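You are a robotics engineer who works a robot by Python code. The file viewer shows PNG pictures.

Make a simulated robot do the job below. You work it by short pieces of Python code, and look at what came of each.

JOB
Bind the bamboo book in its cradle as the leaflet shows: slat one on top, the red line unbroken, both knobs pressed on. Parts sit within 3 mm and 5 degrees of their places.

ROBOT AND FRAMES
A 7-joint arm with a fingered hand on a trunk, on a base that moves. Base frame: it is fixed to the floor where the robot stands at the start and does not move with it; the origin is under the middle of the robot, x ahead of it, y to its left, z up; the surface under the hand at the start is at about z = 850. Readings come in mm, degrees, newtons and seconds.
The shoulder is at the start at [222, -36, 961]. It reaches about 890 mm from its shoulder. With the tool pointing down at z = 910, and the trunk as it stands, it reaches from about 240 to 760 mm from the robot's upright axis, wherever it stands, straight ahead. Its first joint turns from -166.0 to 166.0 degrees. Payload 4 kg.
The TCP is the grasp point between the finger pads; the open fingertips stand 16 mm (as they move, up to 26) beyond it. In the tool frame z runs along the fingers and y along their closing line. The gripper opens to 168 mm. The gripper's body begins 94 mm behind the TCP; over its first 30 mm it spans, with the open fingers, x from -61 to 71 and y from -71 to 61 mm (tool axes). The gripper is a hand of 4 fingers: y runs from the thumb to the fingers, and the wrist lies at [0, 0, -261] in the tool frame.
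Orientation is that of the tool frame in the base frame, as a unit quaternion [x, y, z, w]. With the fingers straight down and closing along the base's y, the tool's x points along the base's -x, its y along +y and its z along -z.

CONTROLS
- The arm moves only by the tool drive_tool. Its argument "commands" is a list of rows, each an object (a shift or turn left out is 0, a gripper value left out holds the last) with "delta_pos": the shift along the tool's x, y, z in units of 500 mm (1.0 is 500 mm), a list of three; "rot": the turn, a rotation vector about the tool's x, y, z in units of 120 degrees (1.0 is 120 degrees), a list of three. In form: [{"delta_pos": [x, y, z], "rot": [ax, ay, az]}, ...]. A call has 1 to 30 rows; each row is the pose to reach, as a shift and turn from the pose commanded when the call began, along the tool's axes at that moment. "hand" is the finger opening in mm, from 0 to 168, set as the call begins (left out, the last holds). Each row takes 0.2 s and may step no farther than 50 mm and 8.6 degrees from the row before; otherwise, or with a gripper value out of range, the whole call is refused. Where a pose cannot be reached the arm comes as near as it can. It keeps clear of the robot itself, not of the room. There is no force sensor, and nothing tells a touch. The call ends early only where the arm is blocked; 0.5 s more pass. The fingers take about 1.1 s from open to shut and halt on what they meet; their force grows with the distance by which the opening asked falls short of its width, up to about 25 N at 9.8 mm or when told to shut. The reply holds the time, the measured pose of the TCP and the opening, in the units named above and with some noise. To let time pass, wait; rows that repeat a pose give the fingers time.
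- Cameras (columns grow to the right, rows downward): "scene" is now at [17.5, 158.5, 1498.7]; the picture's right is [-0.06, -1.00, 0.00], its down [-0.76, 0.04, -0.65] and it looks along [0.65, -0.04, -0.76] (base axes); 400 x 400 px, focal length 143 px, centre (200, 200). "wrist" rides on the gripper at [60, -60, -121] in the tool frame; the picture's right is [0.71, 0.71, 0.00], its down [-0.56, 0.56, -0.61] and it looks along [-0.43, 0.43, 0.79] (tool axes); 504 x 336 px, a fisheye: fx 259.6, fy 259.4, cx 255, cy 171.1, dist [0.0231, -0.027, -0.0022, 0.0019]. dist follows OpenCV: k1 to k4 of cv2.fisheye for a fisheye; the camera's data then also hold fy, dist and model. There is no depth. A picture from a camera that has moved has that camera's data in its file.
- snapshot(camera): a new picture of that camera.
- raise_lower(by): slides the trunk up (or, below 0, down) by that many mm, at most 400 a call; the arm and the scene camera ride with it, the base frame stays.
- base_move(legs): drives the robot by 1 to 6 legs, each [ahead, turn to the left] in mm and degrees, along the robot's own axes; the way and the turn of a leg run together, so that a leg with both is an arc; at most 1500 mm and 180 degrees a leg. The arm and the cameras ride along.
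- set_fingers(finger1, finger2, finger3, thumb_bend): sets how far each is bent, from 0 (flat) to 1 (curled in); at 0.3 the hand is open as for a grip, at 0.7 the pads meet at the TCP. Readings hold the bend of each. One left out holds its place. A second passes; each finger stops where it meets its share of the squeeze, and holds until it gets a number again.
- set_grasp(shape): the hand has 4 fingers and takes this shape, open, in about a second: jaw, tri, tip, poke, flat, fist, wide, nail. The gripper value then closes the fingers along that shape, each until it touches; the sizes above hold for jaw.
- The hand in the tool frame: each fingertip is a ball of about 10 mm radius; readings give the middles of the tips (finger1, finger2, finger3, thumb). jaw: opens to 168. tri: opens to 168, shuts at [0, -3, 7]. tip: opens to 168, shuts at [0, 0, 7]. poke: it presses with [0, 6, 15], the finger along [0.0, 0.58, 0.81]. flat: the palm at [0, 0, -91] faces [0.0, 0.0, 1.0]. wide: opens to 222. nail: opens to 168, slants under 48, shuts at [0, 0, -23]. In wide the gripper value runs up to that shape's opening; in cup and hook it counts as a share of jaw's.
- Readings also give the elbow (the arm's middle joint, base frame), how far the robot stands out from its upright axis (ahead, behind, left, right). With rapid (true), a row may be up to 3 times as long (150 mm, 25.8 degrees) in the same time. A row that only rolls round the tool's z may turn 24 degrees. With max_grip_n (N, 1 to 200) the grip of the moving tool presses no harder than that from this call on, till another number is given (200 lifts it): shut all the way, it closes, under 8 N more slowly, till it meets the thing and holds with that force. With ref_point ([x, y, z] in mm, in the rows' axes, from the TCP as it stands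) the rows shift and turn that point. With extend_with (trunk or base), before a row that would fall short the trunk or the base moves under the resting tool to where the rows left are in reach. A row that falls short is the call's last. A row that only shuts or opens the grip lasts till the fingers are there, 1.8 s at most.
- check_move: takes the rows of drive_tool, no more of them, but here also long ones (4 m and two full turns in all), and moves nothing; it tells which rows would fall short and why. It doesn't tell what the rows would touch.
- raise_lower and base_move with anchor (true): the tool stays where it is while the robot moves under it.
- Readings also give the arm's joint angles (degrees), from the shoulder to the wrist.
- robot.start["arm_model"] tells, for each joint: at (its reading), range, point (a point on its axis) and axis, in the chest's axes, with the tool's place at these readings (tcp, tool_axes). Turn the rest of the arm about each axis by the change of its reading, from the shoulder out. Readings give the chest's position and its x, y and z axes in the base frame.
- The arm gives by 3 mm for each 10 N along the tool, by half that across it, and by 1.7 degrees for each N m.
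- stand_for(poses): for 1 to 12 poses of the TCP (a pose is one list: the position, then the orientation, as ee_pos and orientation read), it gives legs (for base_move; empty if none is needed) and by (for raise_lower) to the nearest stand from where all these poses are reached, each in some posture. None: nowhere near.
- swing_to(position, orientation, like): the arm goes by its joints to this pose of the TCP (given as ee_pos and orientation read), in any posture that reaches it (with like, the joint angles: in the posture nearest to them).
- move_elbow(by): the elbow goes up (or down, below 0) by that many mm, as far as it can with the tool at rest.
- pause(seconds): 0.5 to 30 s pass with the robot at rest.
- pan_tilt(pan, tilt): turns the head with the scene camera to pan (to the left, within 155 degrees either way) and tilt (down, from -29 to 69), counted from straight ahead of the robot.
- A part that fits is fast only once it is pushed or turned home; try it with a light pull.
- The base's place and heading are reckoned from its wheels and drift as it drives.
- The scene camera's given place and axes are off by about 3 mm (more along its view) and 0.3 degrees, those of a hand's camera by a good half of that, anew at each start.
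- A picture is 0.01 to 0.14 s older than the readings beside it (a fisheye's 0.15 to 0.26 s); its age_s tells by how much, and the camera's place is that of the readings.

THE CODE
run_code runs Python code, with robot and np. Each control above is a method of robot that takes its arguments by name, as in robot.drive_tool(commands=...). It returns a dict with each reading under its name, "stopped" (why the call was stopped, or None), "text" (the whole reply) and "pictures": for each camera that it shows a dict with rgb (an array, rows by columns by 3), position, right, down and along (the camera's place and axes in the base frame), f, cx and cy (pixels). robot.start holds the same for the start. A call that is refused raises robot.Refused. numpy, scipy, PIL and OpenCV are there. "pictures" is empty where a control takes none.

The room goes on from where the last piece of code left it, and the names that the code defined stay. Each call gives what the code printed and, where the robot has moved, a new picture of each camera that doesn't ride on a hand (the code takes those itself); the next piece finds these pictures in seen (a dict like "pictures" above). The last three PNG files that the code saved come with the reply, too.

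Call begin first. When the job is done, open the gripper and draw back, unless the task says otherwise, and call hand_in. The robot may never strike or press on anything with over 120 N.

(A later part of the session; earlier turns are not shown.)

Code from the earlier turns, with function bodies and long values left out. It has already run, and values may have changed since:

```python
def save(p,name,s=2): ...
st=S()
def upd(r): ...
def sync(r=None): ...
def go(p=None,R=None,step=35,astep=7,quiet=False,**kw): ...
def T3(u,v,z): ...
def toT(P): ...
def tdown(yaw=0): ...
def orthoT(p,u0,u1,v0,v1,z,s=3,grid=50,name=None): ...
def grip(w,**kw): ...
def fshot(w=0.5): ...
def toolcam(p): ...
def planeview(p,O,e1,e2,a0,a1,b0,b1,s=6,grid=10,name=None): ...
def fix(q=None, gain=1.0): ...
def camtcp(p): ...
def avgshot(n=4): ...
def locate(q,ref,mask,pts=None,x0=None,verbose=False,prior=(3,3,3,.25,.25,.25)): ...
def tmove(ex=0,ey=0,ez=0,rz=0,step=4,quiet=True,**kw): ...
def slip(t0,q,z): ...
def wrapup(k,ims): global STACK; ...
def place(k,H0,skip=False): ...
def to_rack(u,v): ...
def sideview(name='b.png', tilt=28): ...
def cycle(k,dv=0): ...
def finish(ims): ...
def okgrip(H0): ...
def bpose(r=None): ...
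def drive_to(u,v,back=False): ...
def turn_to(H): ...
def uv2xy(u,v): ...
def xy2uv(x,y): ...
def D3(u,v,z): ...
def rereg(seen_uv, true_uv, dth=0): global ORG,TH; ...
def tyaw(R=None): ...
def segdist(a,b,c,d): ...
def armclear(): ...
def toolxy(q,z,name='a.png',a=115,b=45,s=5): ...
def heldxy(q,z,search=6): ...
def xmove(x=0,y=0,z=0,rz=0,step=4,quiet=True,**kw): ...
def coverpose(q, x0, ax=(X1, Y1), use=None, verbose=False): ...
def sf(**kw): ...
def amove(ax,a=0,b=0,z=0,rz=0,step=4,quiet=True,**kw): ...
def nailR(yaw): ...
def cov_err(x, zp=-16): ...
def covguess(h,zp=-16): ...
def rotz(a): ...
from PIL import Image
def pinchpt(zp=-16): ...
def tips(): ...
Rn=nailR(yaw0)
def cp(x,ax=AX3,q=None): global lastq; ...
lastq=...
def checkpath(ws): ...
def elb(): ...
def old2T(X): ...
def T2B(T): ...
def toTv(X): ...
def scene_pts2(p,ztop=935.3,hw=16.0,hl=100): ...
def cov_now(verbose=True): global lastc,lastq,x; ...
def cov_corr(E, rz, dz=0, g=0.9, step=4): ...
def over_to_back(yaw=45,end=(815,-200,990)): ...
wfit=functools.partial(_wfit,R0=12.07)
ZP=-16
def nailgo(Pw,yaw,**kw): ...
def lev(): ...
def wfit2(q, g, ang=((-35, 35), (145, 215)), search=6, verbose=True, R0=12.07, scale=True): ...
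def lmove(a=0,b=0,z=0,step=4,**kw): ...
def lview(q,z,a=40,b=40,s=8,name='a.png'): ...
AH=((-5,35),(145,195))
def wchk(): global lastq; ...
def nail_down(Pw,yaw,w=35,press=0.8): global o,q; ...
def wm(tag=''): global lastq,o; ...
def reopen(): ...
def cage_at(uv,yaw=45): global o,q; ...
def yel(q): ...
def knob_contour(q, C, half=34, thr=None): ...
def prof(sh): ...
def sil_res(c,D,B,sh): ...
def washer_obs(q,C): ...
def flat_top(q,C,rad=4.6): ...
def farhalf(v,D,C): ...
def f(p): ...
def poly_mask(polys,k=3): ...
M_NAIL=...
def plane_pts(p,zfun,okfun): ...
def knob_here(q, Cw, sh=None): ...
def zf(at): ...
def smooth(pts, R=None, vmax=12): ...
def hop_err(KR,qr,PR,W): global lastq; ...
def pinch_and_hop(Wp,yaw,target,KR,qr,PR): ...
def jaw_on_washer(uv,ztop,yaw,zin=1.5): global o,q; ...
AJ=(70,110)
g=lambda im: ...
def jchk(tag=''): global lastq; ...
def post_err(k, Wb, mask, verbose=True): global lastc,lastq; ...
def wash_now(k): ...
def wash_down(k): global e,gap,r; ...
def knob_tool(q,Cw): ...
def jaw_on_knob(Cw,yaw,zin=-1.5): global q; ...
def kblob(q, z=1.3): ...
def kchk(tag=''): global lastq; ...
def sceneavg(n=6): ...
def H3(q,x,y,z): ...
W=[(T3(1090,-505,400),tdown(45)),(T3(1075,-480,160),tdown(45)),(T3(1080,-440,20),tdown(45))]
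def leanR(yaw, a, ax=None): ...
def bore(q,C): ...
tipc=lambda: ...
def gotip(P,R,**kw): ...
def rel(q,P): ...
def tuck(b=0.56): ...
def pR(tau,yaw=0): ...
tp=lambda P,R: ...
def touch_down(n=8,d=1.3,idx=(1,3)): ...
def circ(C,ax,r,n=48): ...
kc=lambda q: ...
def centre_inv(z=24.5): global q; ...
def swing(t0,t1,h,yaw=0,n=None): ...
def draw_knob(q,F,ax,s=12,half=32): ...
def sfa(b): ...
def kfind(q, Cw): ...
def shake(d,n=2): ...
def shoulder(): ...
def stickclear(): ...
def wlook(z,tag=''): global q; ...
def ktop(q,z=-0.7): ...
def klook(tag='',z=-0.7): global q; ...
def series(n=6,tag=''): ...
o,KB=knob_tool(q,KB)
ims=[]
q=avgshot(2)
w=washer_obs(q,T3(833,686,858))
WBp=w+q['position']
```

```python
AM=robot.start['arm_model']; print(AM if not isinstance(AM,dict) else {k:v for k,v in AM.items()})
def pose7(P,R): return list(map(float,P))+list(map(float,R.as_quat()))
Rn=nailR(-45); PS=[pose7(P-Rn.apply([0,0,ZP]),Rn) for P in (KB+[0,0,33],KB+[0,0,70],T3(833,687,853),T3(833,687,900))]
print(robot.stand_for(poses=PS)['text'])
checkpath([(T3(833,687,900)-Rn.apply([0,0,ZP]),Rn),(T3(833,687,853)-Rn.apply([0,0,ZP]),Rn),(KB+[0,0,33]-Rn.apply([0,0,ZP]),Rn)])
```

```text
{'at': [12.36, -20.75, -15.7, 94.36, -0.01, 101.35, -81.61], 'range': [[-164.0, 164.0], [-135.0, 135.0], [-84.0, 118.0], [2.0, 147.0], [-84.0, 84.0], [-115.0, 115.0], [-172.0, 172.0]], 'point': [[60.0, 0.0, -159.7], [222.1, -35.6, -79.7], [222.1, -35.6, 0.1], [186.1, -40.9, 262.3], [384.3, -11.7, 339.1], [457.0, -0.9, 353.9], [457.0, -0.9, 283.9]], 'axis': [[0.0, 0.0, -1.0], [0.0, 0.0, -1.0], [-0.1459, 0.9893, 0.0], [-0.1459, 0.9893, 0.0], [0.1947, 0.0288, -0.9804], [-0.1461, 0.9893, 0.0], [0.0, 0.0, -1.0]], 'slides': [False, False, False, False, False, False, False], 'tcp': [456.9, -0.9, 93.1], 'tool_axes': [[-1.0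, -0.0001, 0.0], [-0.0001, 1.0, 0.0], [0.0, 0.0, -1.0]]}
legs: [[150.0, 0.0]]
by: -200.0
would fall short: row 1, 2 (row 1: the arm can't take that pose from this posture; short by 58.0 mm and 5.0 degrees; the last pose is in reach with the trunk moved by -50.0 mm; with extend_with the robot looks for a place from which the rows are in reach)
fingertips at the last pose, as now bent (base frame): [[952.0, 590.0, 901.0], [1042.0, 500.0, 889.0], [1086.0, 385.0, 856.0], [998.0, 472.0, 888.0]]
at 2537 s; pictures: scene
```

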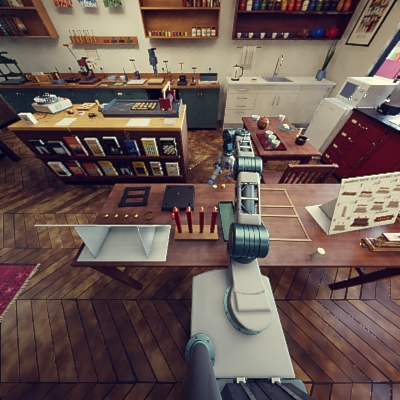

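```python
go(T3(800,660,1000),tdown(-20),step=12,astep=4,quiet=True); go(T3(790,670,1000),tdown(5),step=12,astep=6,quiet=True); print(st.r['joint angles'])
for yw in (0,5,10):
    Rn=nailR(yw); f=lambda P:(P-Rn.apply([0,0,ZP]),Rn); print(yw)
    checkpath([f(T3(792,628,940)),f(T3(792,628,882)),f(T3(798,716,895)),f(T3(798,716,852)),f(T3(798,716,888)),f(T3(792,628,888))])
upd(robot.set_grasp(shape='jaw')); grip(44,max_grip_n=20)
```

```text
[9.6, -18.2, 36.7, 66.6, -0.2, 77.0, -85.6]
0
every row is in reach
fingertips at the last pose, as now bent (base frame): [[860.0, 517.0, 907.0], [987.0, 518.0, 896.0], [1100.0, 467.0, 863.0], [976.0, 467.0, 894.0]]
5
every row is in reach
fingertips at the last pose, as now bent (base frame): [[859.0, 507.0, 907.0], [985.0, 518.0, 896.0], [1102.0, 478.0, 863.0], [978.0, 467.0, 894.0]]
10
every row is in reach
fingertips at the last pose, as now bent (base frame): [[858.0, 496.0, 907.0], [983.0, 518.0, 896.0], [1103.0, 489.0, 863.0], [981.0, 466.0, 894.0]]
at 2543 s; pictures: scene
```

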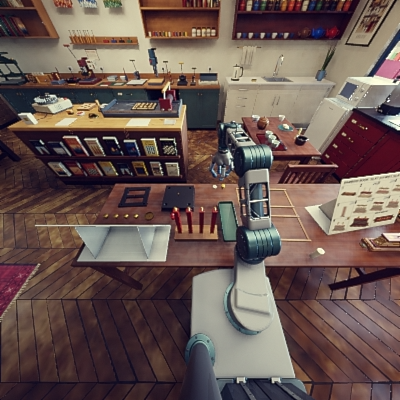

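```python
go(T3(820,690,930),tdown(-45),step=15,quiet=True)
cage_at((833,687),yaw=-45); print(toT(st.p),toT(st.mp))
go(st.p+[0,0,-0.5],quiet=True)
smooth([np.r_[T3(795,720,0)[:2],st.p[2]]],vmax=6); q=fshot(); r=wfit(q,[-3,3,10.6]); tmove(r[0][0]*.7,r[0][1]*.7,0,step=2)
grip(38,max_grip_n=15); go(st.p+[0,0,20],step=6,quiet=True); q=avgshot(2)
w=washer_obs(q,T3(799,717,858)); WBp=w+q['position']; print(toT(WBp))
def knob_low(Cw,yaw,zin=-5.0):
    global q
    grip(44,max_grip_n=200); jaw_on_knob(Cw,yaw,zin=-1.5); sfa(0.615); q=fshot(); o,B=knob_tool(q,Cw)
    for k in range(4):
        if np.abs(o[:2]).max()<0.9 and abs(o[2]-zin)<0.55: break
        tmove(o[0]*.8,o[1]*.8,(o[2]-zin)*0.8,step=2); q=fshot(); o,B=knob_tool(q,B)
    print(toT(st.p),toT(st.mp)); return o
go(st.p+[0,0,25],step=10,quiet=True); o=knob_low(KB,-45)
ims=[]; zr=st.mp[2]
sfa(0.635); sfa(0.665); klook('shut',-5); go(st.p+[0,0,4],step=1.5,quiet=True); klook('lift',-5)
Image.fromarray(np.hstack(ims)).save('a.png')
```

```text
washer [-0.17  1.77 25.81] rim 12.21 (iqr 0.15) -> z 24.1
  washer [ 0.08 -1.01 15.  ] rim 11.96 (iqr 0.14) -> z 16.2
  washer [ 1.08  1.17 10.6 ] rim 12.23 (iqr 0.20) -> z 8.9
  w 27.5 bend [0.64, 0.64, 0.64, 0.64] [[23.4, 0.5, 5.9], [0.6, 22.8, 5.6], [-23.1, 0.0, 7.0], [-0.5, -23.0, 7.4]] dz meas-cmd -1.4
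[833.2  687.18 869.09] [832.73 685.92 867.7 ]
  washer [-4.67  0.36 10.6 ] rim 11.82 (iqr 0.25) -> z 13.4
[795.27 714.72 857.87]
  knob top in tool [ 1.93  0.54 39.75] foot [831.39 631.36 848.69]
  knob top in tool [-0.79 -1.02 18.83] foot [832.19 631.3  848.61]
  knob top in tool [-0.62 -0.19  6.51] foot [831.25 631.12 849.17]
  knob top in tool [-0.48  0.65 -2.19] foot [831.23 630.65 849.57]
  knob top in tool [-0.47  0.73 -1.97] foot [831.3  630.67 849.34]
  knob top in tool [ 1.53 -0.37 -5.1 ] foot [831.04 631.1  848.79]
  knob top in tool [ 0.71 -0.41 -5.25] foot [830.71 630.72 849.04]
[830.7  631.11 868.84] [830.65 629.2  868.9 ]
shut [830.7 631.1 868.8] top [ 1.13 -0.28 -5.  ]  w 11.3 bend [0.65, 0.65, 0.65, 0.66] [[19.4, -0.2, 7.9], [-0.5, 19.1, 8.0], [-19.4, 0.5, 7.3], [0.2, -17.9, 6.9]] dz meas-cmd -0.1
lift [830.7 631.1 872.8] top [ 1.2  -0.35 -5.  ]  w 11.3 bend [0.65, 0.65, 0.65, 0.66] [[19.4, -0.2, 7.9], [-0.5, 19.1, 8.0], [-19.4, 0.5, 7.3], [0.2, -17.9, 6.9]] dz meas-cmd -1.1
at 2577 s; pictures: scene, a.png
```

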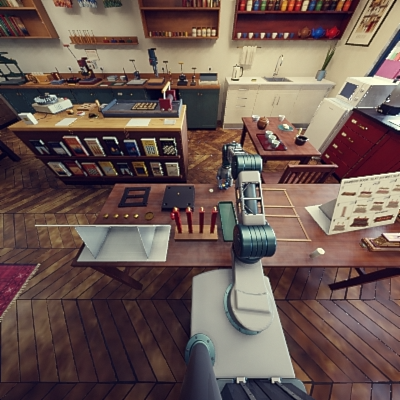

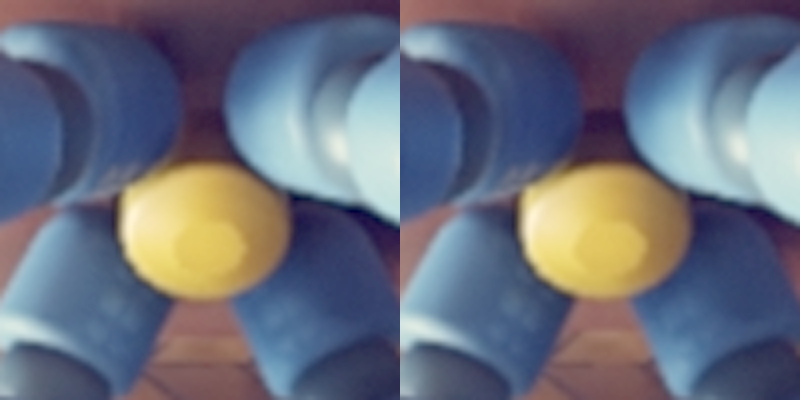

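```python
ims=[]
smooth([T3(792,630,st.p[2]+2)],vmax=10); q=fshot(); go(st.p+[0,0,870.3-toT(camtcp(q))[2]],step=2,quiet=True); klook('down',-5)
sfa(0.645); sfa(0.61); q=fshot(); ims.append(kc(q)); o,KB=knob_tool(q,T3(792,630,849))
smooth([st.p+[0,0,45]],vmax=10); q=fshot(); o,KB=knob_tool(q,KB); ims.append(kc(q))
Image.fromarray(np.hstack(ims)).save('a.png')
go(T3(790,660,975),tdown(5),step=12,astep=7,quiet=True)
upd(robot.set_grasp(shape='nail')); grip(33,max_grip_n=15); YN=5
nailgo(KB+[0,0,85],YN,step=10,astep=3); q=avgshot(2); fix(q,0.7); save(q,'b.png'); print(st.r['joint angles'],toT(st.p),toT(st.mp),np.degrees((st.mR*st.R.inv()).as_rotvec())); orthoT(q,640,920,520,800,849,s=3,grid=20,name='c.png');
```

```text
down [792.  630.  869.4] top [ 1.27 -0.28 -5.  ]  w 11.3 bend [0.65, 0.65, 0.65, 0.66] [[19.4, -0.2, 7.9], [-0.5, 19.1, 8.0], [-19.4, 0.5, 7.3], [0.2, -17.9, 6.9]] dz meas-cmd 0.5
  knob top in tool [-0.05 -0.52 -4.16] foot [791.16 629.5  849.14]
  knob top in tool [-1.68 -0.13 40.25] foot [791.61 628.79 849.33]
[8.7, -11.9, 51.9, 57.3, -0.2, 80.8, -90.4] [789.12 628.68 918.24] [790.55 628.5  918.  ] [ 0.19 -0.12 -0.15]
at 2594 s; pictures: scene, a.png, b.png, c.png
```

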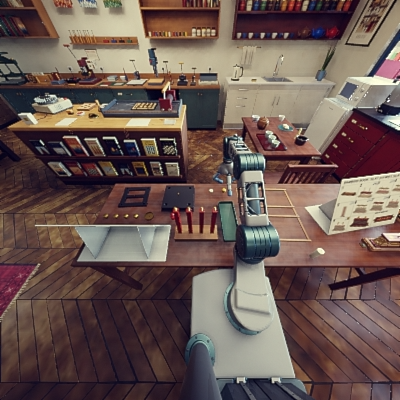

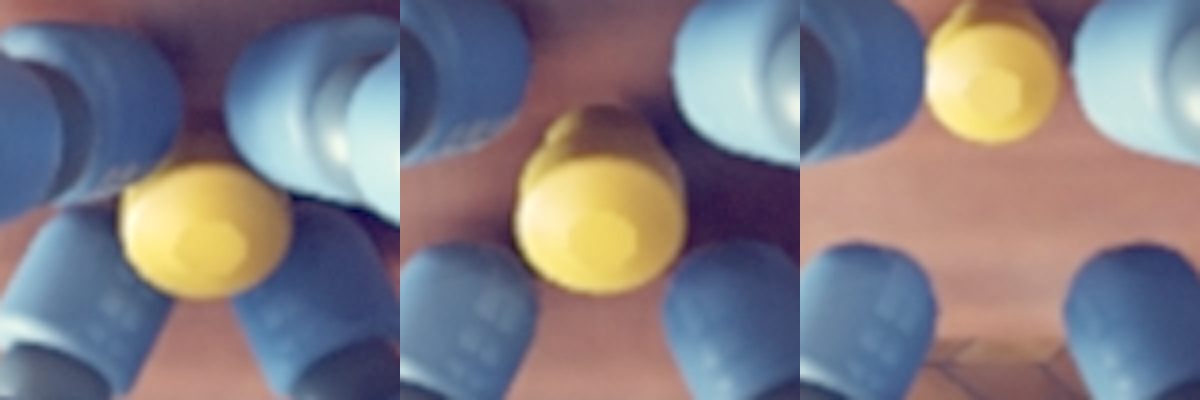

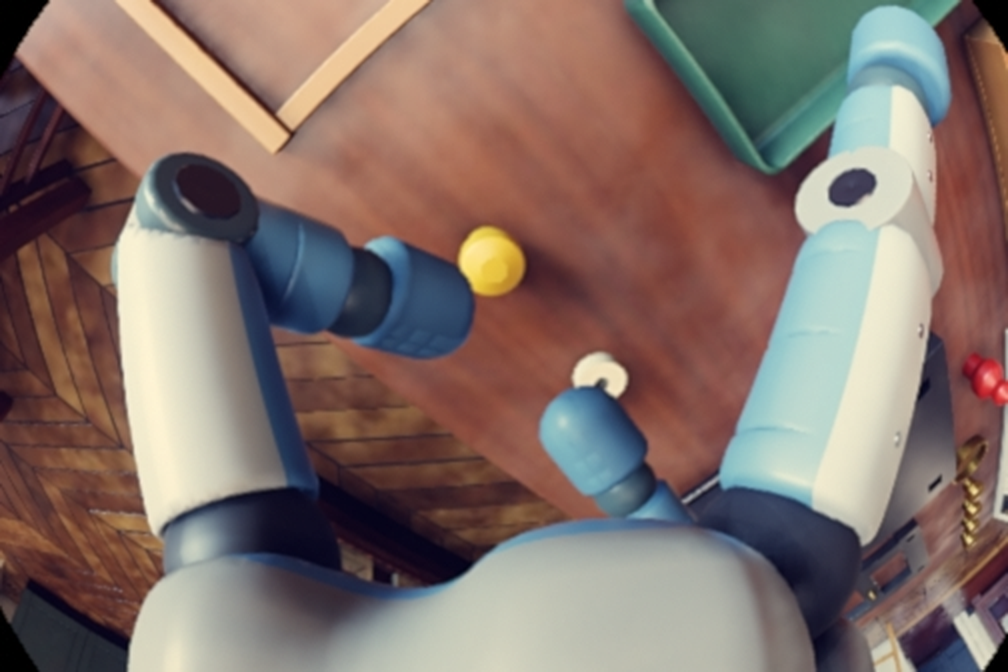

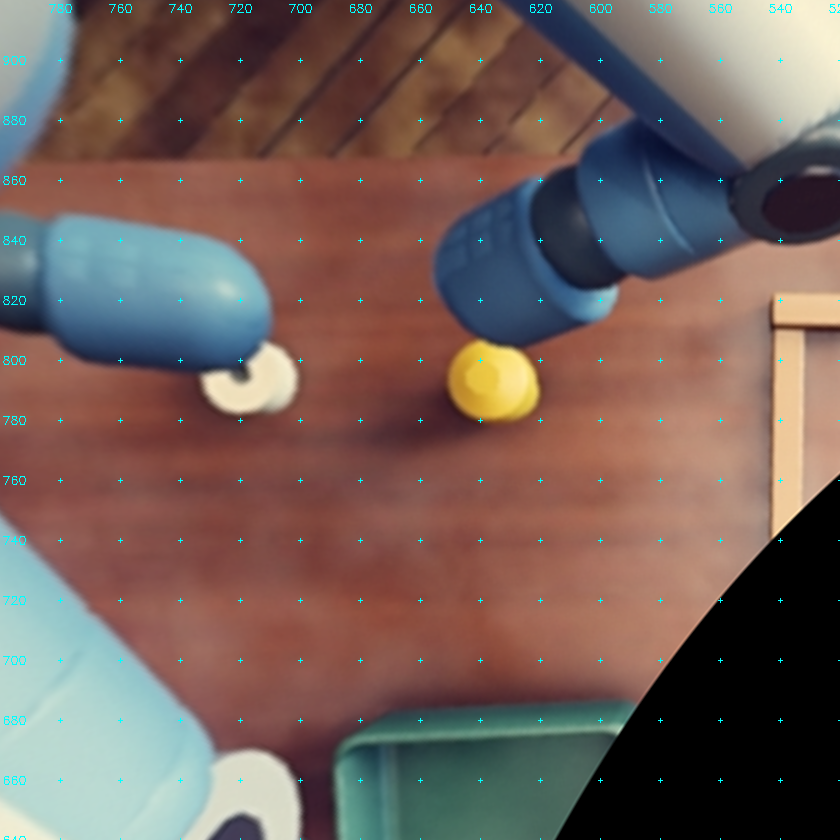

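```python
tc=toolcam(q); planeview(tc,[11,0,0],[0,-1,0],[0,0,1],0,110,-100,10,s=5,name='c.png')
nailgo(KB+[0,0,50],YN,step=6); nailgo(KB+[0,0,33],YN,step=4); qr=avgshot(4); KR=knob_here(qr,KB); print(toT(KR),toT(camtcp(qr)+qr['R'].apply([0,0,ZP])),toT(pinchpt())); tips()
PR=plane_pts(qr,lambda at: at(849.),lambda X,at:(X[...,0]<876)&(X[...,1]>546)&(X[...,1]<818)&~((at(876.)[...,0]<696)&(at(876.)[...,1]<680))&(np.hypot(X[...,0]-797,X[...,1]-718)>30)&(np.hypot(X[...,0]-797,X[...,1]-637)>32))
PR=(PR[0],PR[1]&~M_NAIL)
v=qr['rgb'].copy(); v[~PR[1]]//=3; Image.fromarray(v).resize((1008,672)).save('b.png'); save(qr,'a.png')
c=locate(q,qr,M_NAIL,PR,verbose=True); print(toT(knob_here(c,KB)))
PREH=st.p.copy()
```

```text
[790.63 628.6  850.27] [792.09 629.13 883.26] [791.61 628.79 882.33]
  w 33.0 bend [0.04, 0.7, 0.05, 0.45] [[124.5, -0.2, -13.2], [0.3, 25.4, -23.2], [-124.1, 0.2, -12.4], [0.0, -25.7, -23.9]] dz meas-cmd 1.3
  corr [ 4.03 -0.66  2.78 -0.1   0.78 -0.12] cc 0.565 n 13496 sd [0.32 0.52 0.24 0.14 0.08 0.04]
[791.33 629.45 849.53]
at 2598 s; pictures: scene, c.png, b.png, a.png
```

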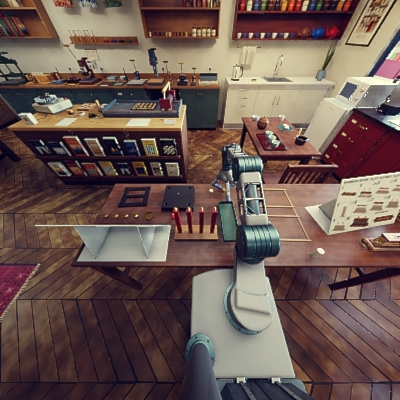

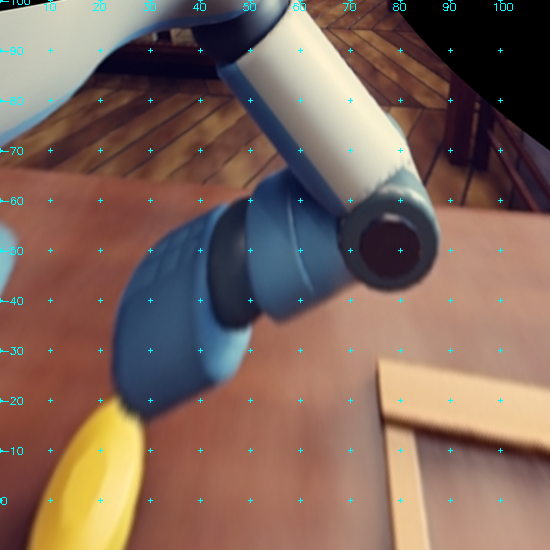

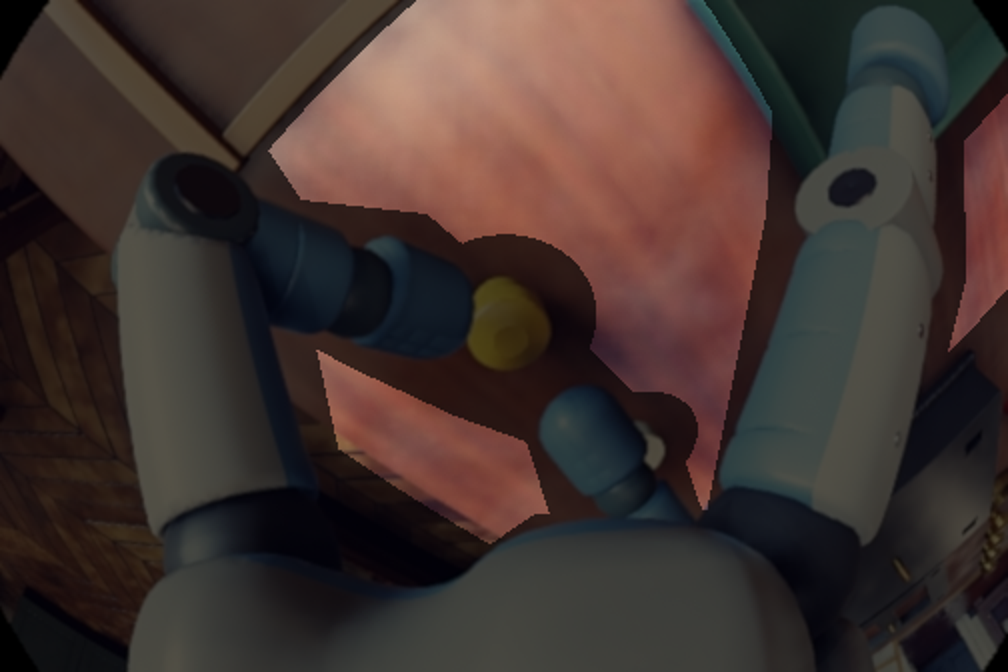

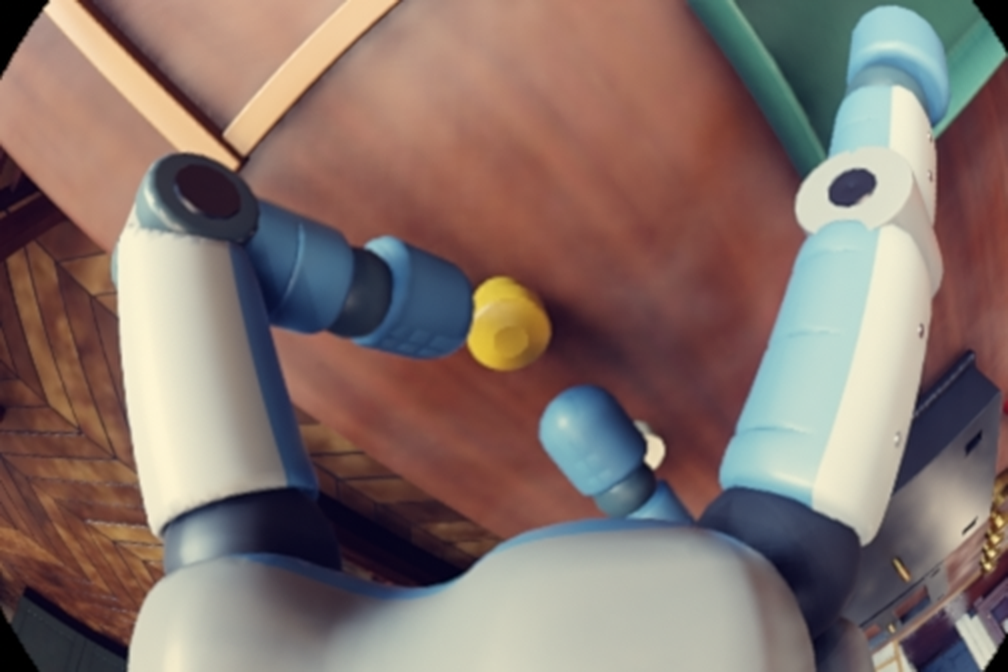

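```python
d=KR-qr['position']; KR=qr['position']+d*(849.5-qr['position'][2])/d[2]; print(toT(KR))
def zf(at):
    X=at(849.)
    Xr=at(858.); r=(Xr[...,1]<546)&(Xr[...,0]<824)&((Xr[...,1]>528)|(Xr[...,0]>806)); X[r]=Xr[r]
    Xt=at(868.); r=(Xt[...,0]<694)&(Xt[...,1]<678)&(Xt[...,1]>560); X[r]=Xt[r]
    Xp=at(870.); r=(Xp[...,1]>822)&(Xp[...,0]<835); X[r]=Xp[r]
    return X
PR=plane_pts(qr,zf,lambda X,at:(X[...,0]<874)&(X[...,1]<950)&(X[...,0]>560)&(np.hypot(X[...,0]-797,X[...,1]-718)>30)&(np.hypot(X[...,0]-797,X[...,1]-637)>32))
PR=(PR[0],PR[1]&~M_NAIL)
for dd in (D3(0,0,4),D3(2,-2,3)):
    go(PREH+dd,step=3,quiet=True); q=fshot(); c=locate(q,qr,M_NAIL,PR,verbose=True); print(toT(knob_here(c,KR)),toT(camtcp(c))-toT(camtcp(qr)))
nailgo(KB+[0,0,52],YN,step=8); nailgo(WBp*[1,1,0]+[0,0,900],YN,step=12)
WB0=WBp*[1,1,0]+[0,0,858]
nail_down(WB0,YN,w=33,press=0.5); save(q,'a.png'); print(st.r['joint angles'])
```

```text
[790.82 628.95 849.5 ]
  corr [-0.11  1.06  0.76  0.16 -0.1   0.02] cc 0.973 n 24068 sd [0.03 0.02 0.02 0.01 0.01 0.  ]
[790.59 628.65 850.49] [0.01 0.34 3.9 ]
  corr [ 0.76 -0.27 -0.08  0.09 -0.07 -0.05] cc 0.976 n 24285 sd [0.02 0.02 0.01 0.01 0.01 0.  ]
[790.86 629.13 849.68] [ 1.67 -2.31  2.68]
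  washer [ 0.75 -3.06 14.  ] rim 12.01 (iqr 0.12) -> [ 0.55 -2.78 14.62]
  washer [-0.78  0.59  2.  ] rim 12.00 (iqr 0.09) -> [-1.03  0.95  2.67]
  washer [-0.77 -0.13 -0.33] rim 12.10 (iqr 0.12) -> [-0.65 -0.3  -0.64]
  washer [-1.93  2.02 -3.64] rim 12.20 (iqr 0.27) -> [-1.46  1.34 -4.8 ]
  washer [-0.97 -1.04 -6.1 ] rim 11.88 (iqr 0.12) -> [-1.65 -0.09 -4.42]
  w 33.0 bend [0.04, 0.7, 0.05, 0.45] [[124.5, -0.2, -13.2], [0.7, 25.8, -24.8], [-124.1, 0.2, -12.4], [0.0, -25.7, -23.9]] dz meas-cmd 1.9
   pinch z 852.2
[1.6, -11.5, 61.9, 55.4, -3.8, 72.6, -80.4]
at 2611 s; pictures: scene, a.png
```

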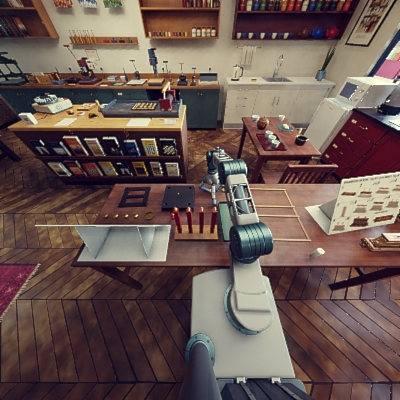

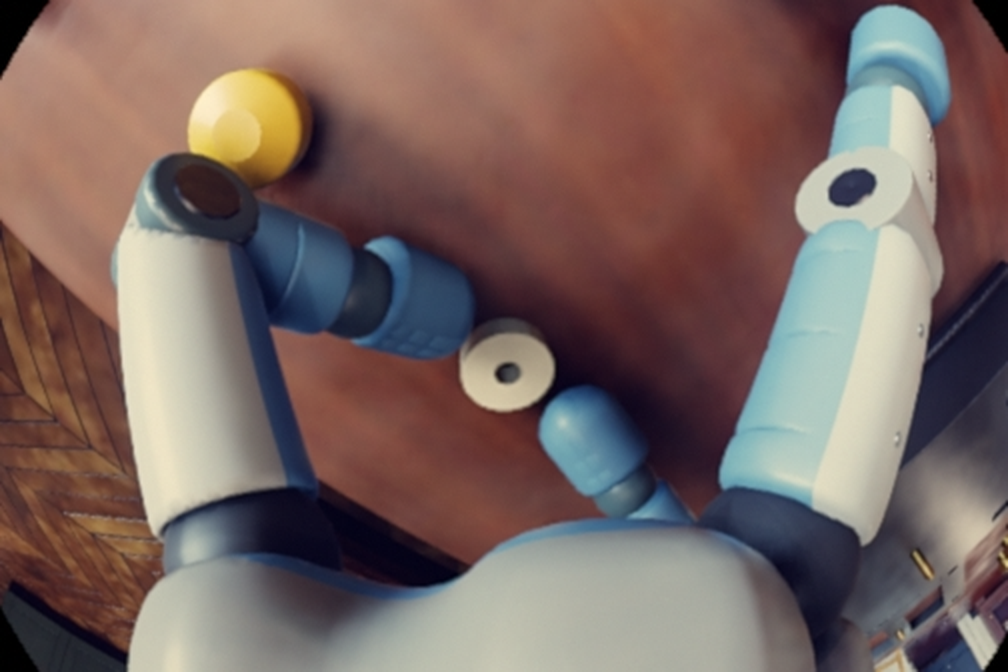

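```python
def hop2():
    global W
    grip(0,max_grip_n=3); wm('shut'); sf(finger1=0,finger3=0)
    go(st.p+[0,0,5],step=3,quiet=True); W=wm('lift')
    if W is None or W[2]>-3: print('not lifted'); return False
    W=wfit2(lastq,[W[0],W[1],-4.7],ang=AH,scale=False,verbose=False); a1,a2,a3=lev()
    off=st.R.apply(W[0]*a1+W[1]*a2+(W[2]+9)*a3); target=PREH+(KR+[0,0,25.4+3]-off)-(camtcp(qr)+qr['R'].apply([0,0,ZP]))
    smooth([np.r_[st.p[:2],target[2]+4.5],target+[0,0,4.5],target],vmax=16)
    for k in range(5):
        e=hop_err(KR,qr,PR,W)
        if e is None: print('lost'); return False
        if np.linalg.norm(e[:2])<1.2 and e[2]>-1.2: break
        go(st.p+np.r_[e[:2]*0.8,max(e[2]+(0.4 if np.linalg.norm(e[:2])<2 else 2),-5)],step=3,quiet=True)
    else: print('not settled'); return None
    grip(31,max_grip_n=6); upd(robot.pause(seconds=0.5)); wm('let go'); return True
lmove(0,0,0.5); ok=hop2(); print(ok); save(lastq,'a.png')
```

```text
shut  washer [-1.51  0.01 -4.7 ] rim 12.07 (iqr 0.14) -> [-1.52  0.03 -4.67]
      tips [0.1, 19.1, -23.6] [-0.1, -17.6, -23.4] side 121.1 -117.9 z 851.7 0.6
{'finger1': 0, 'finger3': 0} fingers 106.9 [0.09, 0.73, 0.09, 0.51] [[118.8, -0.3, -8.7], [0.1, 19.1, -23.6], [-119.4, -0.6, -7.7], [-0.1, -17.6, -23.4]]
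lift  washer [-1.47 -0.34 -4.7 ] rim 12.11 (iqr 0.11) -> [-1.34 -0.53 -5.03]
      tips [0.1, 19.1, -23.6] [-0.1, -17.6, -23.4] side 122.0 -121.2 z 856.7 0.3
  cc 0.97 to go [ 0.01  1.   -3.43] washer [-1.51 -0.37 -4.7 ]
  cc 0.94 to go [1.77 0.35 0.21] washer [-1.49 -0.37 -4.7 ]
  cc 0.95 to go [0.66 0.44 0.36] washer [-1.47 -0.38 -4.7 ]
let go  washer [-0.86 -0.94 -4.7 ] rim 12.01 (iqr 0.16) -> [-1.08 -0.62 -4.12]
      tips [-0.9, 24.8, -23.2] [0.0, -24.8, -23.2] side 123.2 -123.3 z 878.8 0.9
True
at 2622 s; pictures: scene, a.png
```

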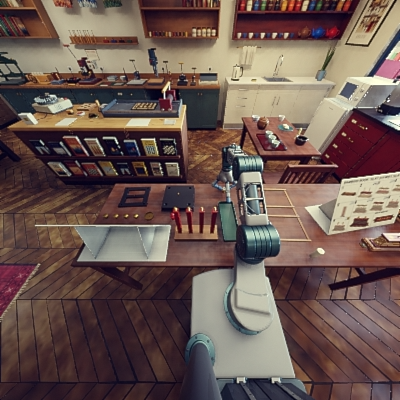

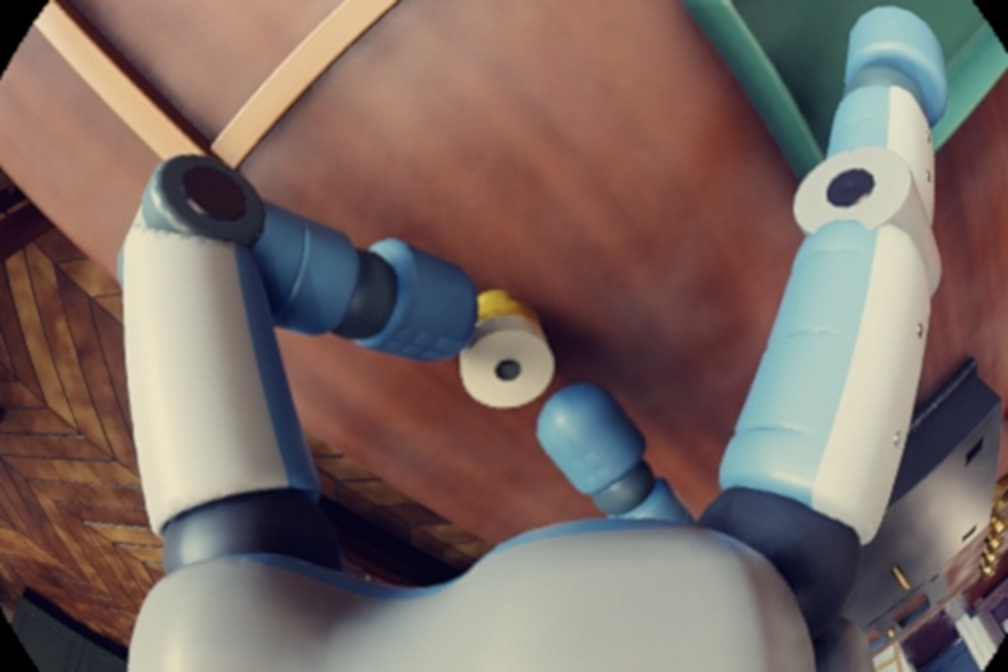

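```python
grip(42,max_grip_n=12); upd(robot.pause(seconds=0.5)); go(st.p+[0,0,15],step=4,quiet=True); go(st.p+[0,0,75],step=15,quiet=True)
go(T3(785,635,985),tdown(0),step=10,astep=3,quiet=True)
upd(robot.set_grasp(shape='jaw')); grip(44,max_grip_n=20); go(T3(791,629,965),tdown(-45),step=10,astep=7,quiet=True)
o=jaw_on_washer((791,629),883.4,-45); save(q,'a.png'); print(st.r['joint angles'])
```

```text
washer [ 2.11 -1.02 30.  ] rim 11.81 (iqr 0.60) -> z 33.3
  washer [-0.74  1.27 18.  ] rim 12.08 (iqr 0.16) -> z 17.9
  washer [ 0.41 -0.7   9.  ] rim 12.00 (iqr 0.36) -> z 9.8
  washer [-0.78 -1.06  1.5 ] rim 12.29 (iqr 0.31) -> z -0.6
  washer [0.19 0.45 1.5 ] rim 11.88 (iqr 0.16) -> z 3.4
  washer [0.16 1.8  3.41] rim 12.09 (iqr 0.16) -> z 3.3
  w 43.4 bend [0.6, 0.6, 0.59, 0.6] [[31.1, 0.5, 5.5], [-0.1, 31.0, 7.3], [-31.9, 0.1, 6.0], [-0.4, -30.7, 6.6]] dz meas-cmd 0.1
[5.6, -7.5, 42.7, 80.0, -0.7, 57.8, -41.7]
at 2640 s; pictures: scene, a.png
```

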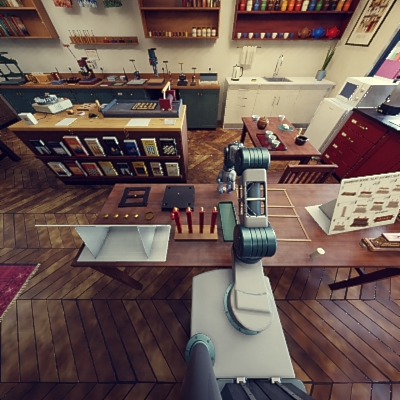

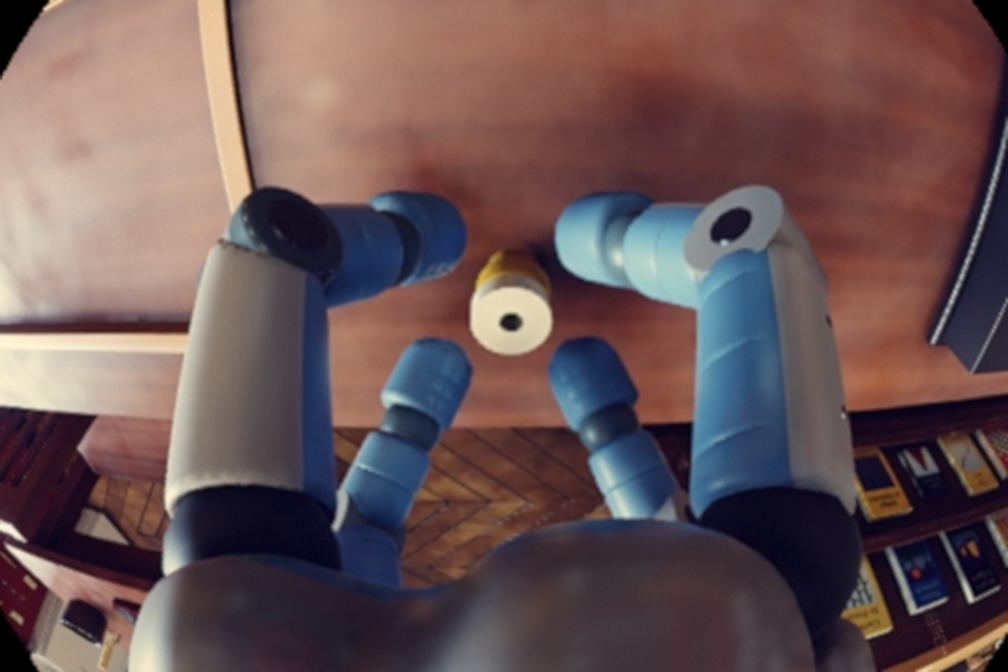

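```python
for k in range(4):
    q=avgshot(3); o,R,zr=wfit(q,[0,0,2]); o,R,zr=wfit(q,[o[0],o[1],zr])
    if abs(o[0])<0.8 and abs(o[1])<0.8 and abs(zr-1.6)<0.7: break
    tmove(o[0]*.8,o[1]*.8,(zr-1.6)*.8,step=2)
grip(30,max_grip_n=10); upd(robot.pause(seconds=0.5)); tips()
grip(10,max_grip_n=5); upd(robot.pause(seconds=0.7)); a=series(2,'shut')
go(st.p+[0,0,2.5],step=2,quiet=True); b=series(6,'lifted'); Image.fromarray(np.hstack([a,b])).save('a.png'); q=fshot(0); wfit(q,[0,0,3.4],ang=AJ)
```

```text
washer [0.13 0.79 2.  ] rim 11.97 (iqr 0.23) -> z 3.0
  washer [0.11 1.51 3.03] rim 12.05 (iqr 0.21) -> z 3.2
  washer [0.11 0.47 2.  ] rim 12.00 (iqr 0.23) -> z 2.7
  washer [0.1  0.96 2.69] rim 12.07 (iqr 0.22) -> z 2.7
  washer [0.15 1.13 2.  ] rim 12.20 (iqr 0.29) -> z 0.7
  washer [0.18 0.2  0.68] rim 12.03 (iqr 0.31) -> z 1.1
  w 29.4 bend [0.63, 0.63, 0.63, 0.64] [[24.5, 0.6, 6.6], [-0.7, 24.9, 8.1], [-25.0, 0.6, 6.4], [0.0, -24.9, 6.7]] dz meas-cmd -0.9
shut 19.9 [0.66, 0.66, 0.66, 0.65] r [18.6 18.3 18.3 20. ] z [6.  6.4 7.5 6. ]
shut 19.9 [0.66, 0.66, 0.66, 0.65] r [18.6 18.3 18.3 20. ] z [6.  6.4 7.5 6. ]
lifted 19.9 [0.66, 0.66, 0.66, 0.65] r [18.6 18.3 18.3 20. ] z [6.  6.4 7.5 6. ]
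lifted 19.9 [0.66, 0.66, 0.66, 0.65] r [18.6 18.3 18.3 20. ] z [6.  6.4 7.5 6. ]
lifted 19.9 [0.66, 0.66, 0.66, 0.65] r [18.6 18.3 18.3 20. ] z [6.  6.4 7.5 6. ]
lifted 20.2 [0.66, 0.66, 0.66, 0.65] r [17.9 18.3 18.3 20. ] z [6.1 6.4 7.5 6. ]
lifted 20.3 [0.66, 0.66, 0.66, 0.65] r [17.9 18.3 18.3 20. ] z [6.1 6.4 7.5 6. ]
lifted 20.3 [0.66, 0.66, 0.66, 0.65] r [17.9 18.3 18.3 20. ] z [6.1 6.4 7.5 6. ]
  washer [-0.58  1.9   3.4 ] rim 12.08 (iqr 0.10) -> z 3.3
at 2651 s; pictures: scene, a.png
```

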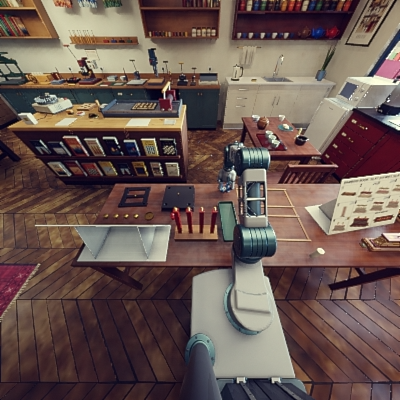

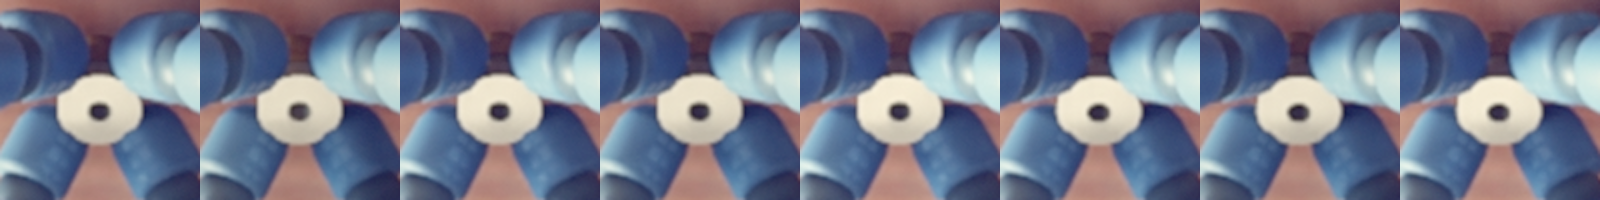

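```python
ims=[]
def wchk(tag=''):
    global lastq
    lastq=fshot(0.5); ims.append(kc(lastq)); print(tag,np.round(toT(st.p)),'w',st.r['width'],end=''); r=wfit(lastq,[-0.5,1.5,3.4],ang=AJ,search=3)
    if r is None or np.abs(r[0][:2]-[-0.5,1.5]).max()>2 or st.r['width']<14:
        Image.fromarray(np.hstack(ims)).save('a.png'); raise RuntimeError('washer moved')
    return r[0]
go(st.p+[0,0,12],step=4,quiet=True); wchk()
checkpath([(T3(760,520,900),st.R),(T3(600,430,900),st.R),(T3(510,380,890),st.R)])
smooth([T3(760,500,900),T3(600,420,897),T3(520,380,888)],vmax=24); wchk()
Image.fromarray(np.hstack(ims)).save('a.png'); save(lastq,'b.png'); print(st.r['joint angles'],elb())
```

```text
[790. 629. 897.] w 20.1  washer [-0.23  1.59  3.4 ] rim 12.14 (iqr 0.20) -> z 2.7
every row is in reach
fingertips at the last pose, as now bent (base frame): [[645.0, 323.0, 884.0], [669.0, 318.0, 884.0], [665.0, 292.0, 883.0], [639.0, 297.0, 884.0]]
 [520. 380. 888.] w 20.3  washer [-0.29  1.62  3.4 ] rim 12.31 (iqr 0.08) -> z 1.0
[37.7, -5.7, 6.6, 137.0, 0.0, 36.7, -76.0] [ 352.  484. 1360.]
at 2659 s; pictures: scene, a.png, b.png
```

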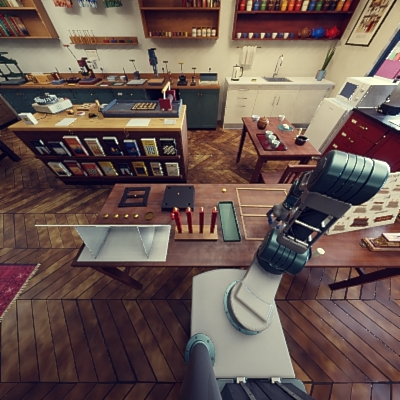

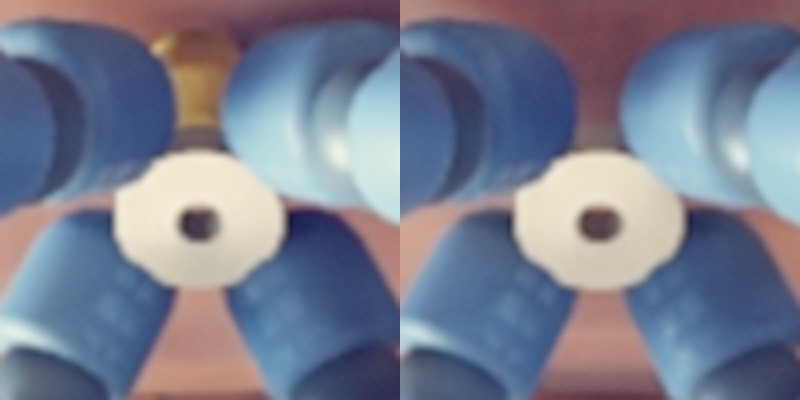

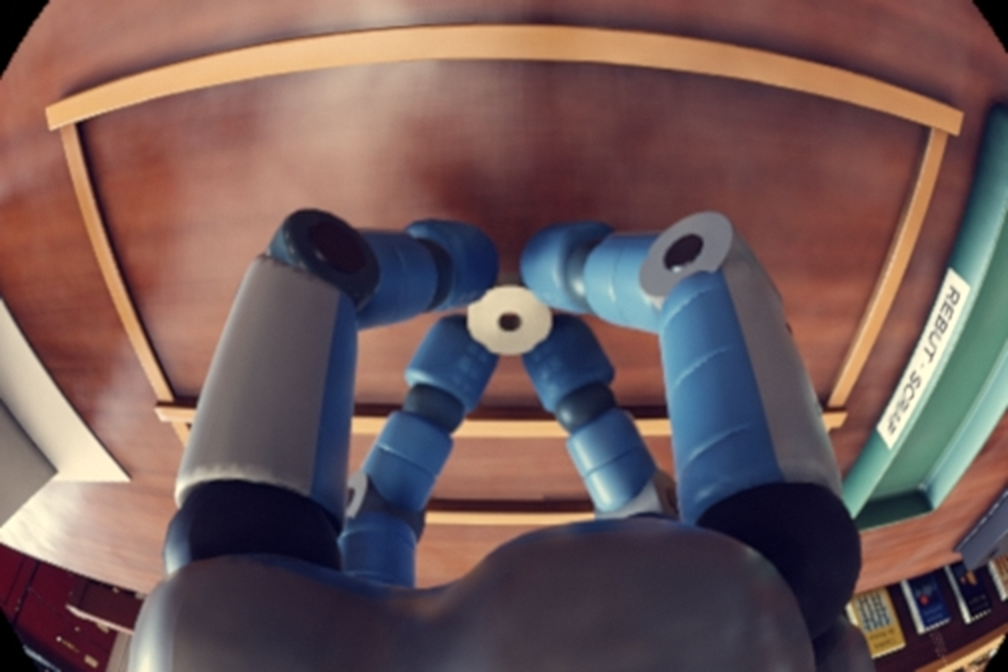

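```python
ims=[]
def anch(legs):
    t0=st.r['t']; r=robot.base_move(legs=legs,anchor=True); sync(r); print(bpose(),r['stopped'],'dt %.1f'%(r['t']-t0),st.r['joint angles'],np.round(np.degrees((st.mR*tdown(-45).inv()).as_rotvec()),1))
    if r['stopped']: print(r['text']); raise RuntimeError('base stopped')
anch([[-110,0]]); wchk()
anch([[0,88]]); wchk()
Image.fromarray(np.hstack(ims)).save('a.png'); save(lastq,'b.png')
```

```text
(np.float64(-9.0), np.float64(608.0), np.float64(1.3)) None dt 3.5 [31.4, -5.8, 22.8, 113.2, 0.0, 44.3, -69.6] [ 0.1  0.2 -0.1]
 [519. 380. 888.] w 20.7  washer [-0.37  1.74  3.4 ] rim 12.26 (iqr 0.06) -> z 1.5
(np.float64(-11.0), np.float64(608.0), np.float64(87.5)) None dt 13.5 [95.8, 30.2, 40.4, 83.5, -0.1, 56.4, -81.8] [ 0.2  0.1 -1.5]
 [513. 367. 888.] w 20.6  washer [-0.64  1.67  3.4 ] rim 12.27 (iqr 0.04) -> z 1.4
at 2677 s; pictures: scene, a.png, b.png
```

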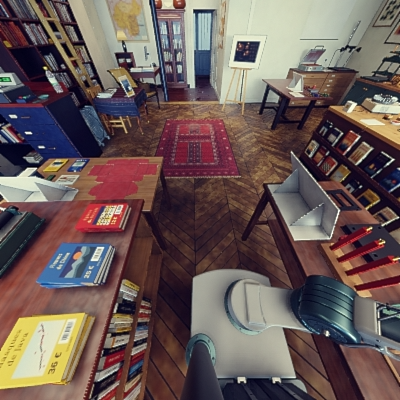

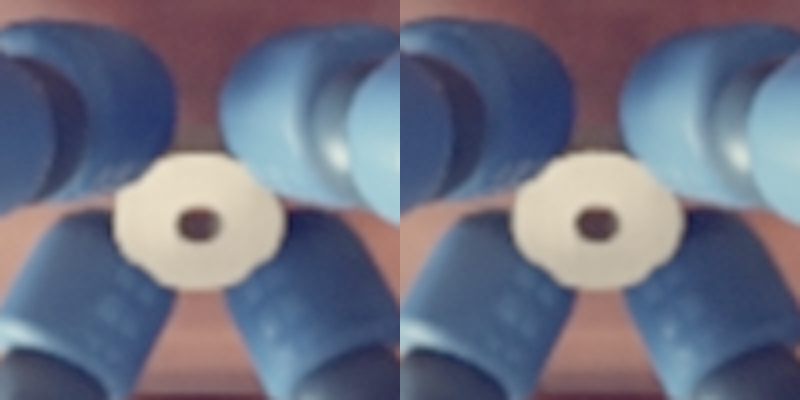

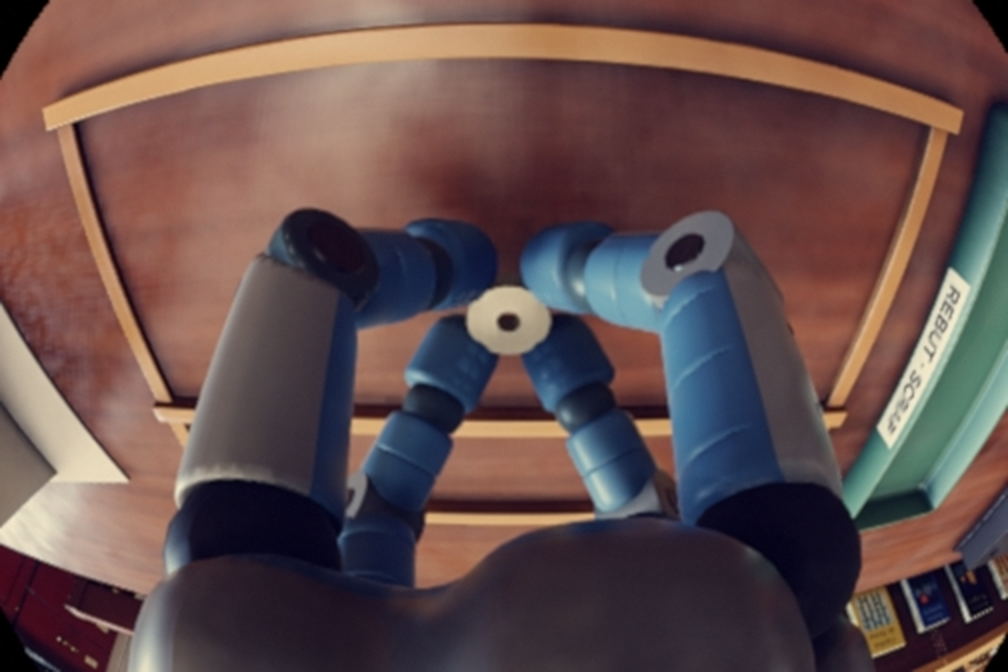

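```python
ims=[]
def reanchor(uv,yaw=-45):
    dth=np.degrees((st.mR*tdown(yaw).inv()).as_rotvec())[2]; rereg(tuple(toT(st.mp)[:2]),uv,dth); print('rereg',round(dth,1),bpose())
reanchor((520,380))
anch([[-450,0]]); reanchor((520,380)); wchk()
anch([[0,-78]]); reanchor((520,380)); wchk()
Image.fromarray(np.hstack(ims)).save('a.png'); save(lastq,'b.png'); print(elb())
R=tdown(-45); checkpath([(T3(480,370,1000),R),(T3(410,200,1020),R),(T3(405,0,1020),R),(T3(419,-131,1010),R),(T3(419,-131,960),R)])
```

```text
rereg -1.5 (np.float64(-10.0), np.float64(607.0), np.float64(89.0))
(np.float64(-9.0), np.float64(159.0), np.float64(89.6)) None dt 10.1 [55.4, 24.5, 30.5, 100.7, -0.4, 49.0, -35.4] [0.3 0.2 0.6]
rereg 0.6 (np.float64(-13.0), np.float64(161.0), np.float64(89.0))
 [520. 380. 888.] w 21.2  washer [-0.63  1.66  3.4 ] rim 12.32 (iqr 0.04) -> z 0.9
(np.float64(-21.0), np.float64(165.0), np.float64(13.5)) None dt 11.4 [-6.0, -9.0, 22.2, 114.1, -0.5, 43.8, -18.5] [0.3 0.2 2.5]
rereg 2.5 (np.float64(-21.0), np.float64(163.0), np.float64(11.1))
 [520. 380. 888.] w 20.3  washer [-0.44  1.49  3.4 ] rim 12.20 (iqr 0.08) -> z 2.1
[ 320.  279. 1331.]
every row is in reach
fingertips at the last pose, as now bent (base frame): [[450.0, -146.0, 953.0], [475.0, -150.0, 953.0], [471.0, -176.0, 954.0], [445.0, -172.0, 954.0]]
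at 2699 s; pictures: scene, a.png, b.png
```

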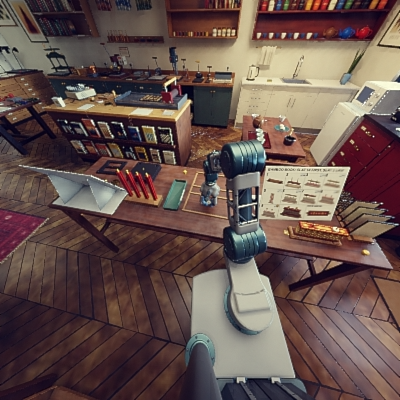

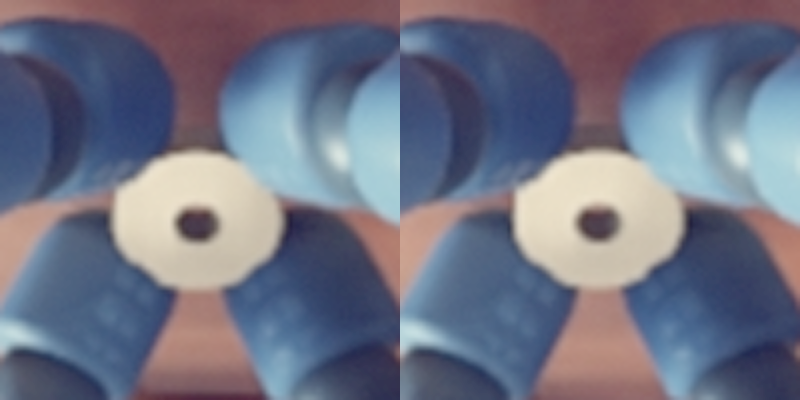

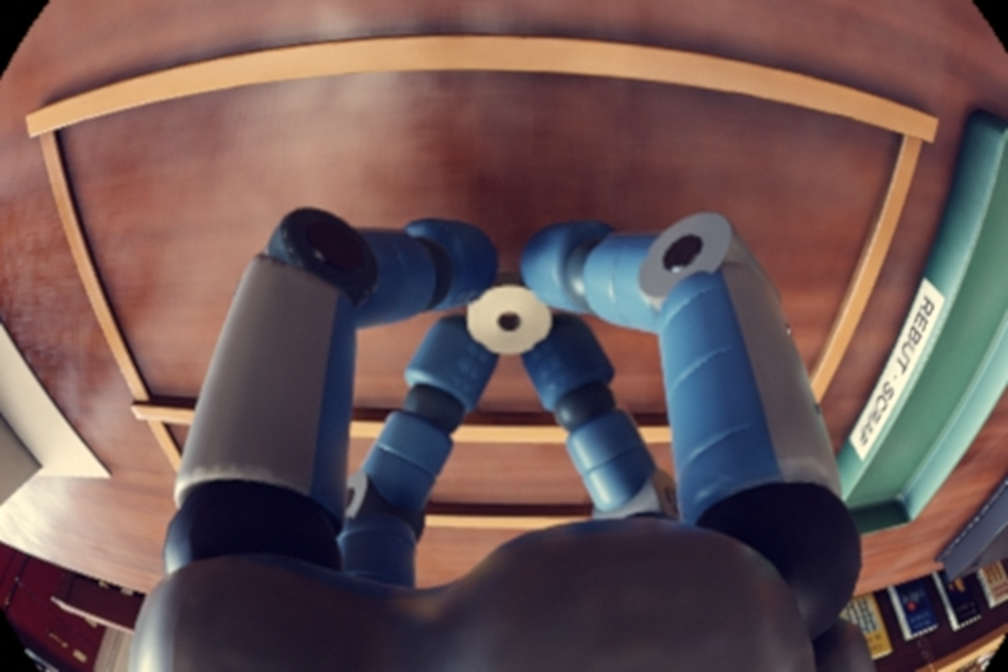

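```python
ims=[]
orthoT(seen['scene'],280,600,-520,300,849,s=1.3,grid=50,name='c.png')
go(None,tdown(-45),quiet=True)
smooth([T3(490,365,965),T3(420,230,985),T3(405,30,1000),T3(415,-110,1012),T3(419,-131,1010)],vmax=32); wchk()
save(lastq,'b.png'); orthoT(lastq,360,480,-300,-60,954,s=4,grid=10,name='a.png'); print(st.r['joint angles'],elb(),armclear())
```

```text
[ 419. -131. 1010.] w 20.1  washer [-0.62  1.54  3.4 ] rim 12.60 (iqr 0.14) -> z -1.8
[52.6, -3.7, 1.6, 114.2, -0.1, 64.3, -82.6] [ 201.   38. 1364.] 230.78651752066102
at 2707 s; pictures: scene, c.png, b.png, a.png
```

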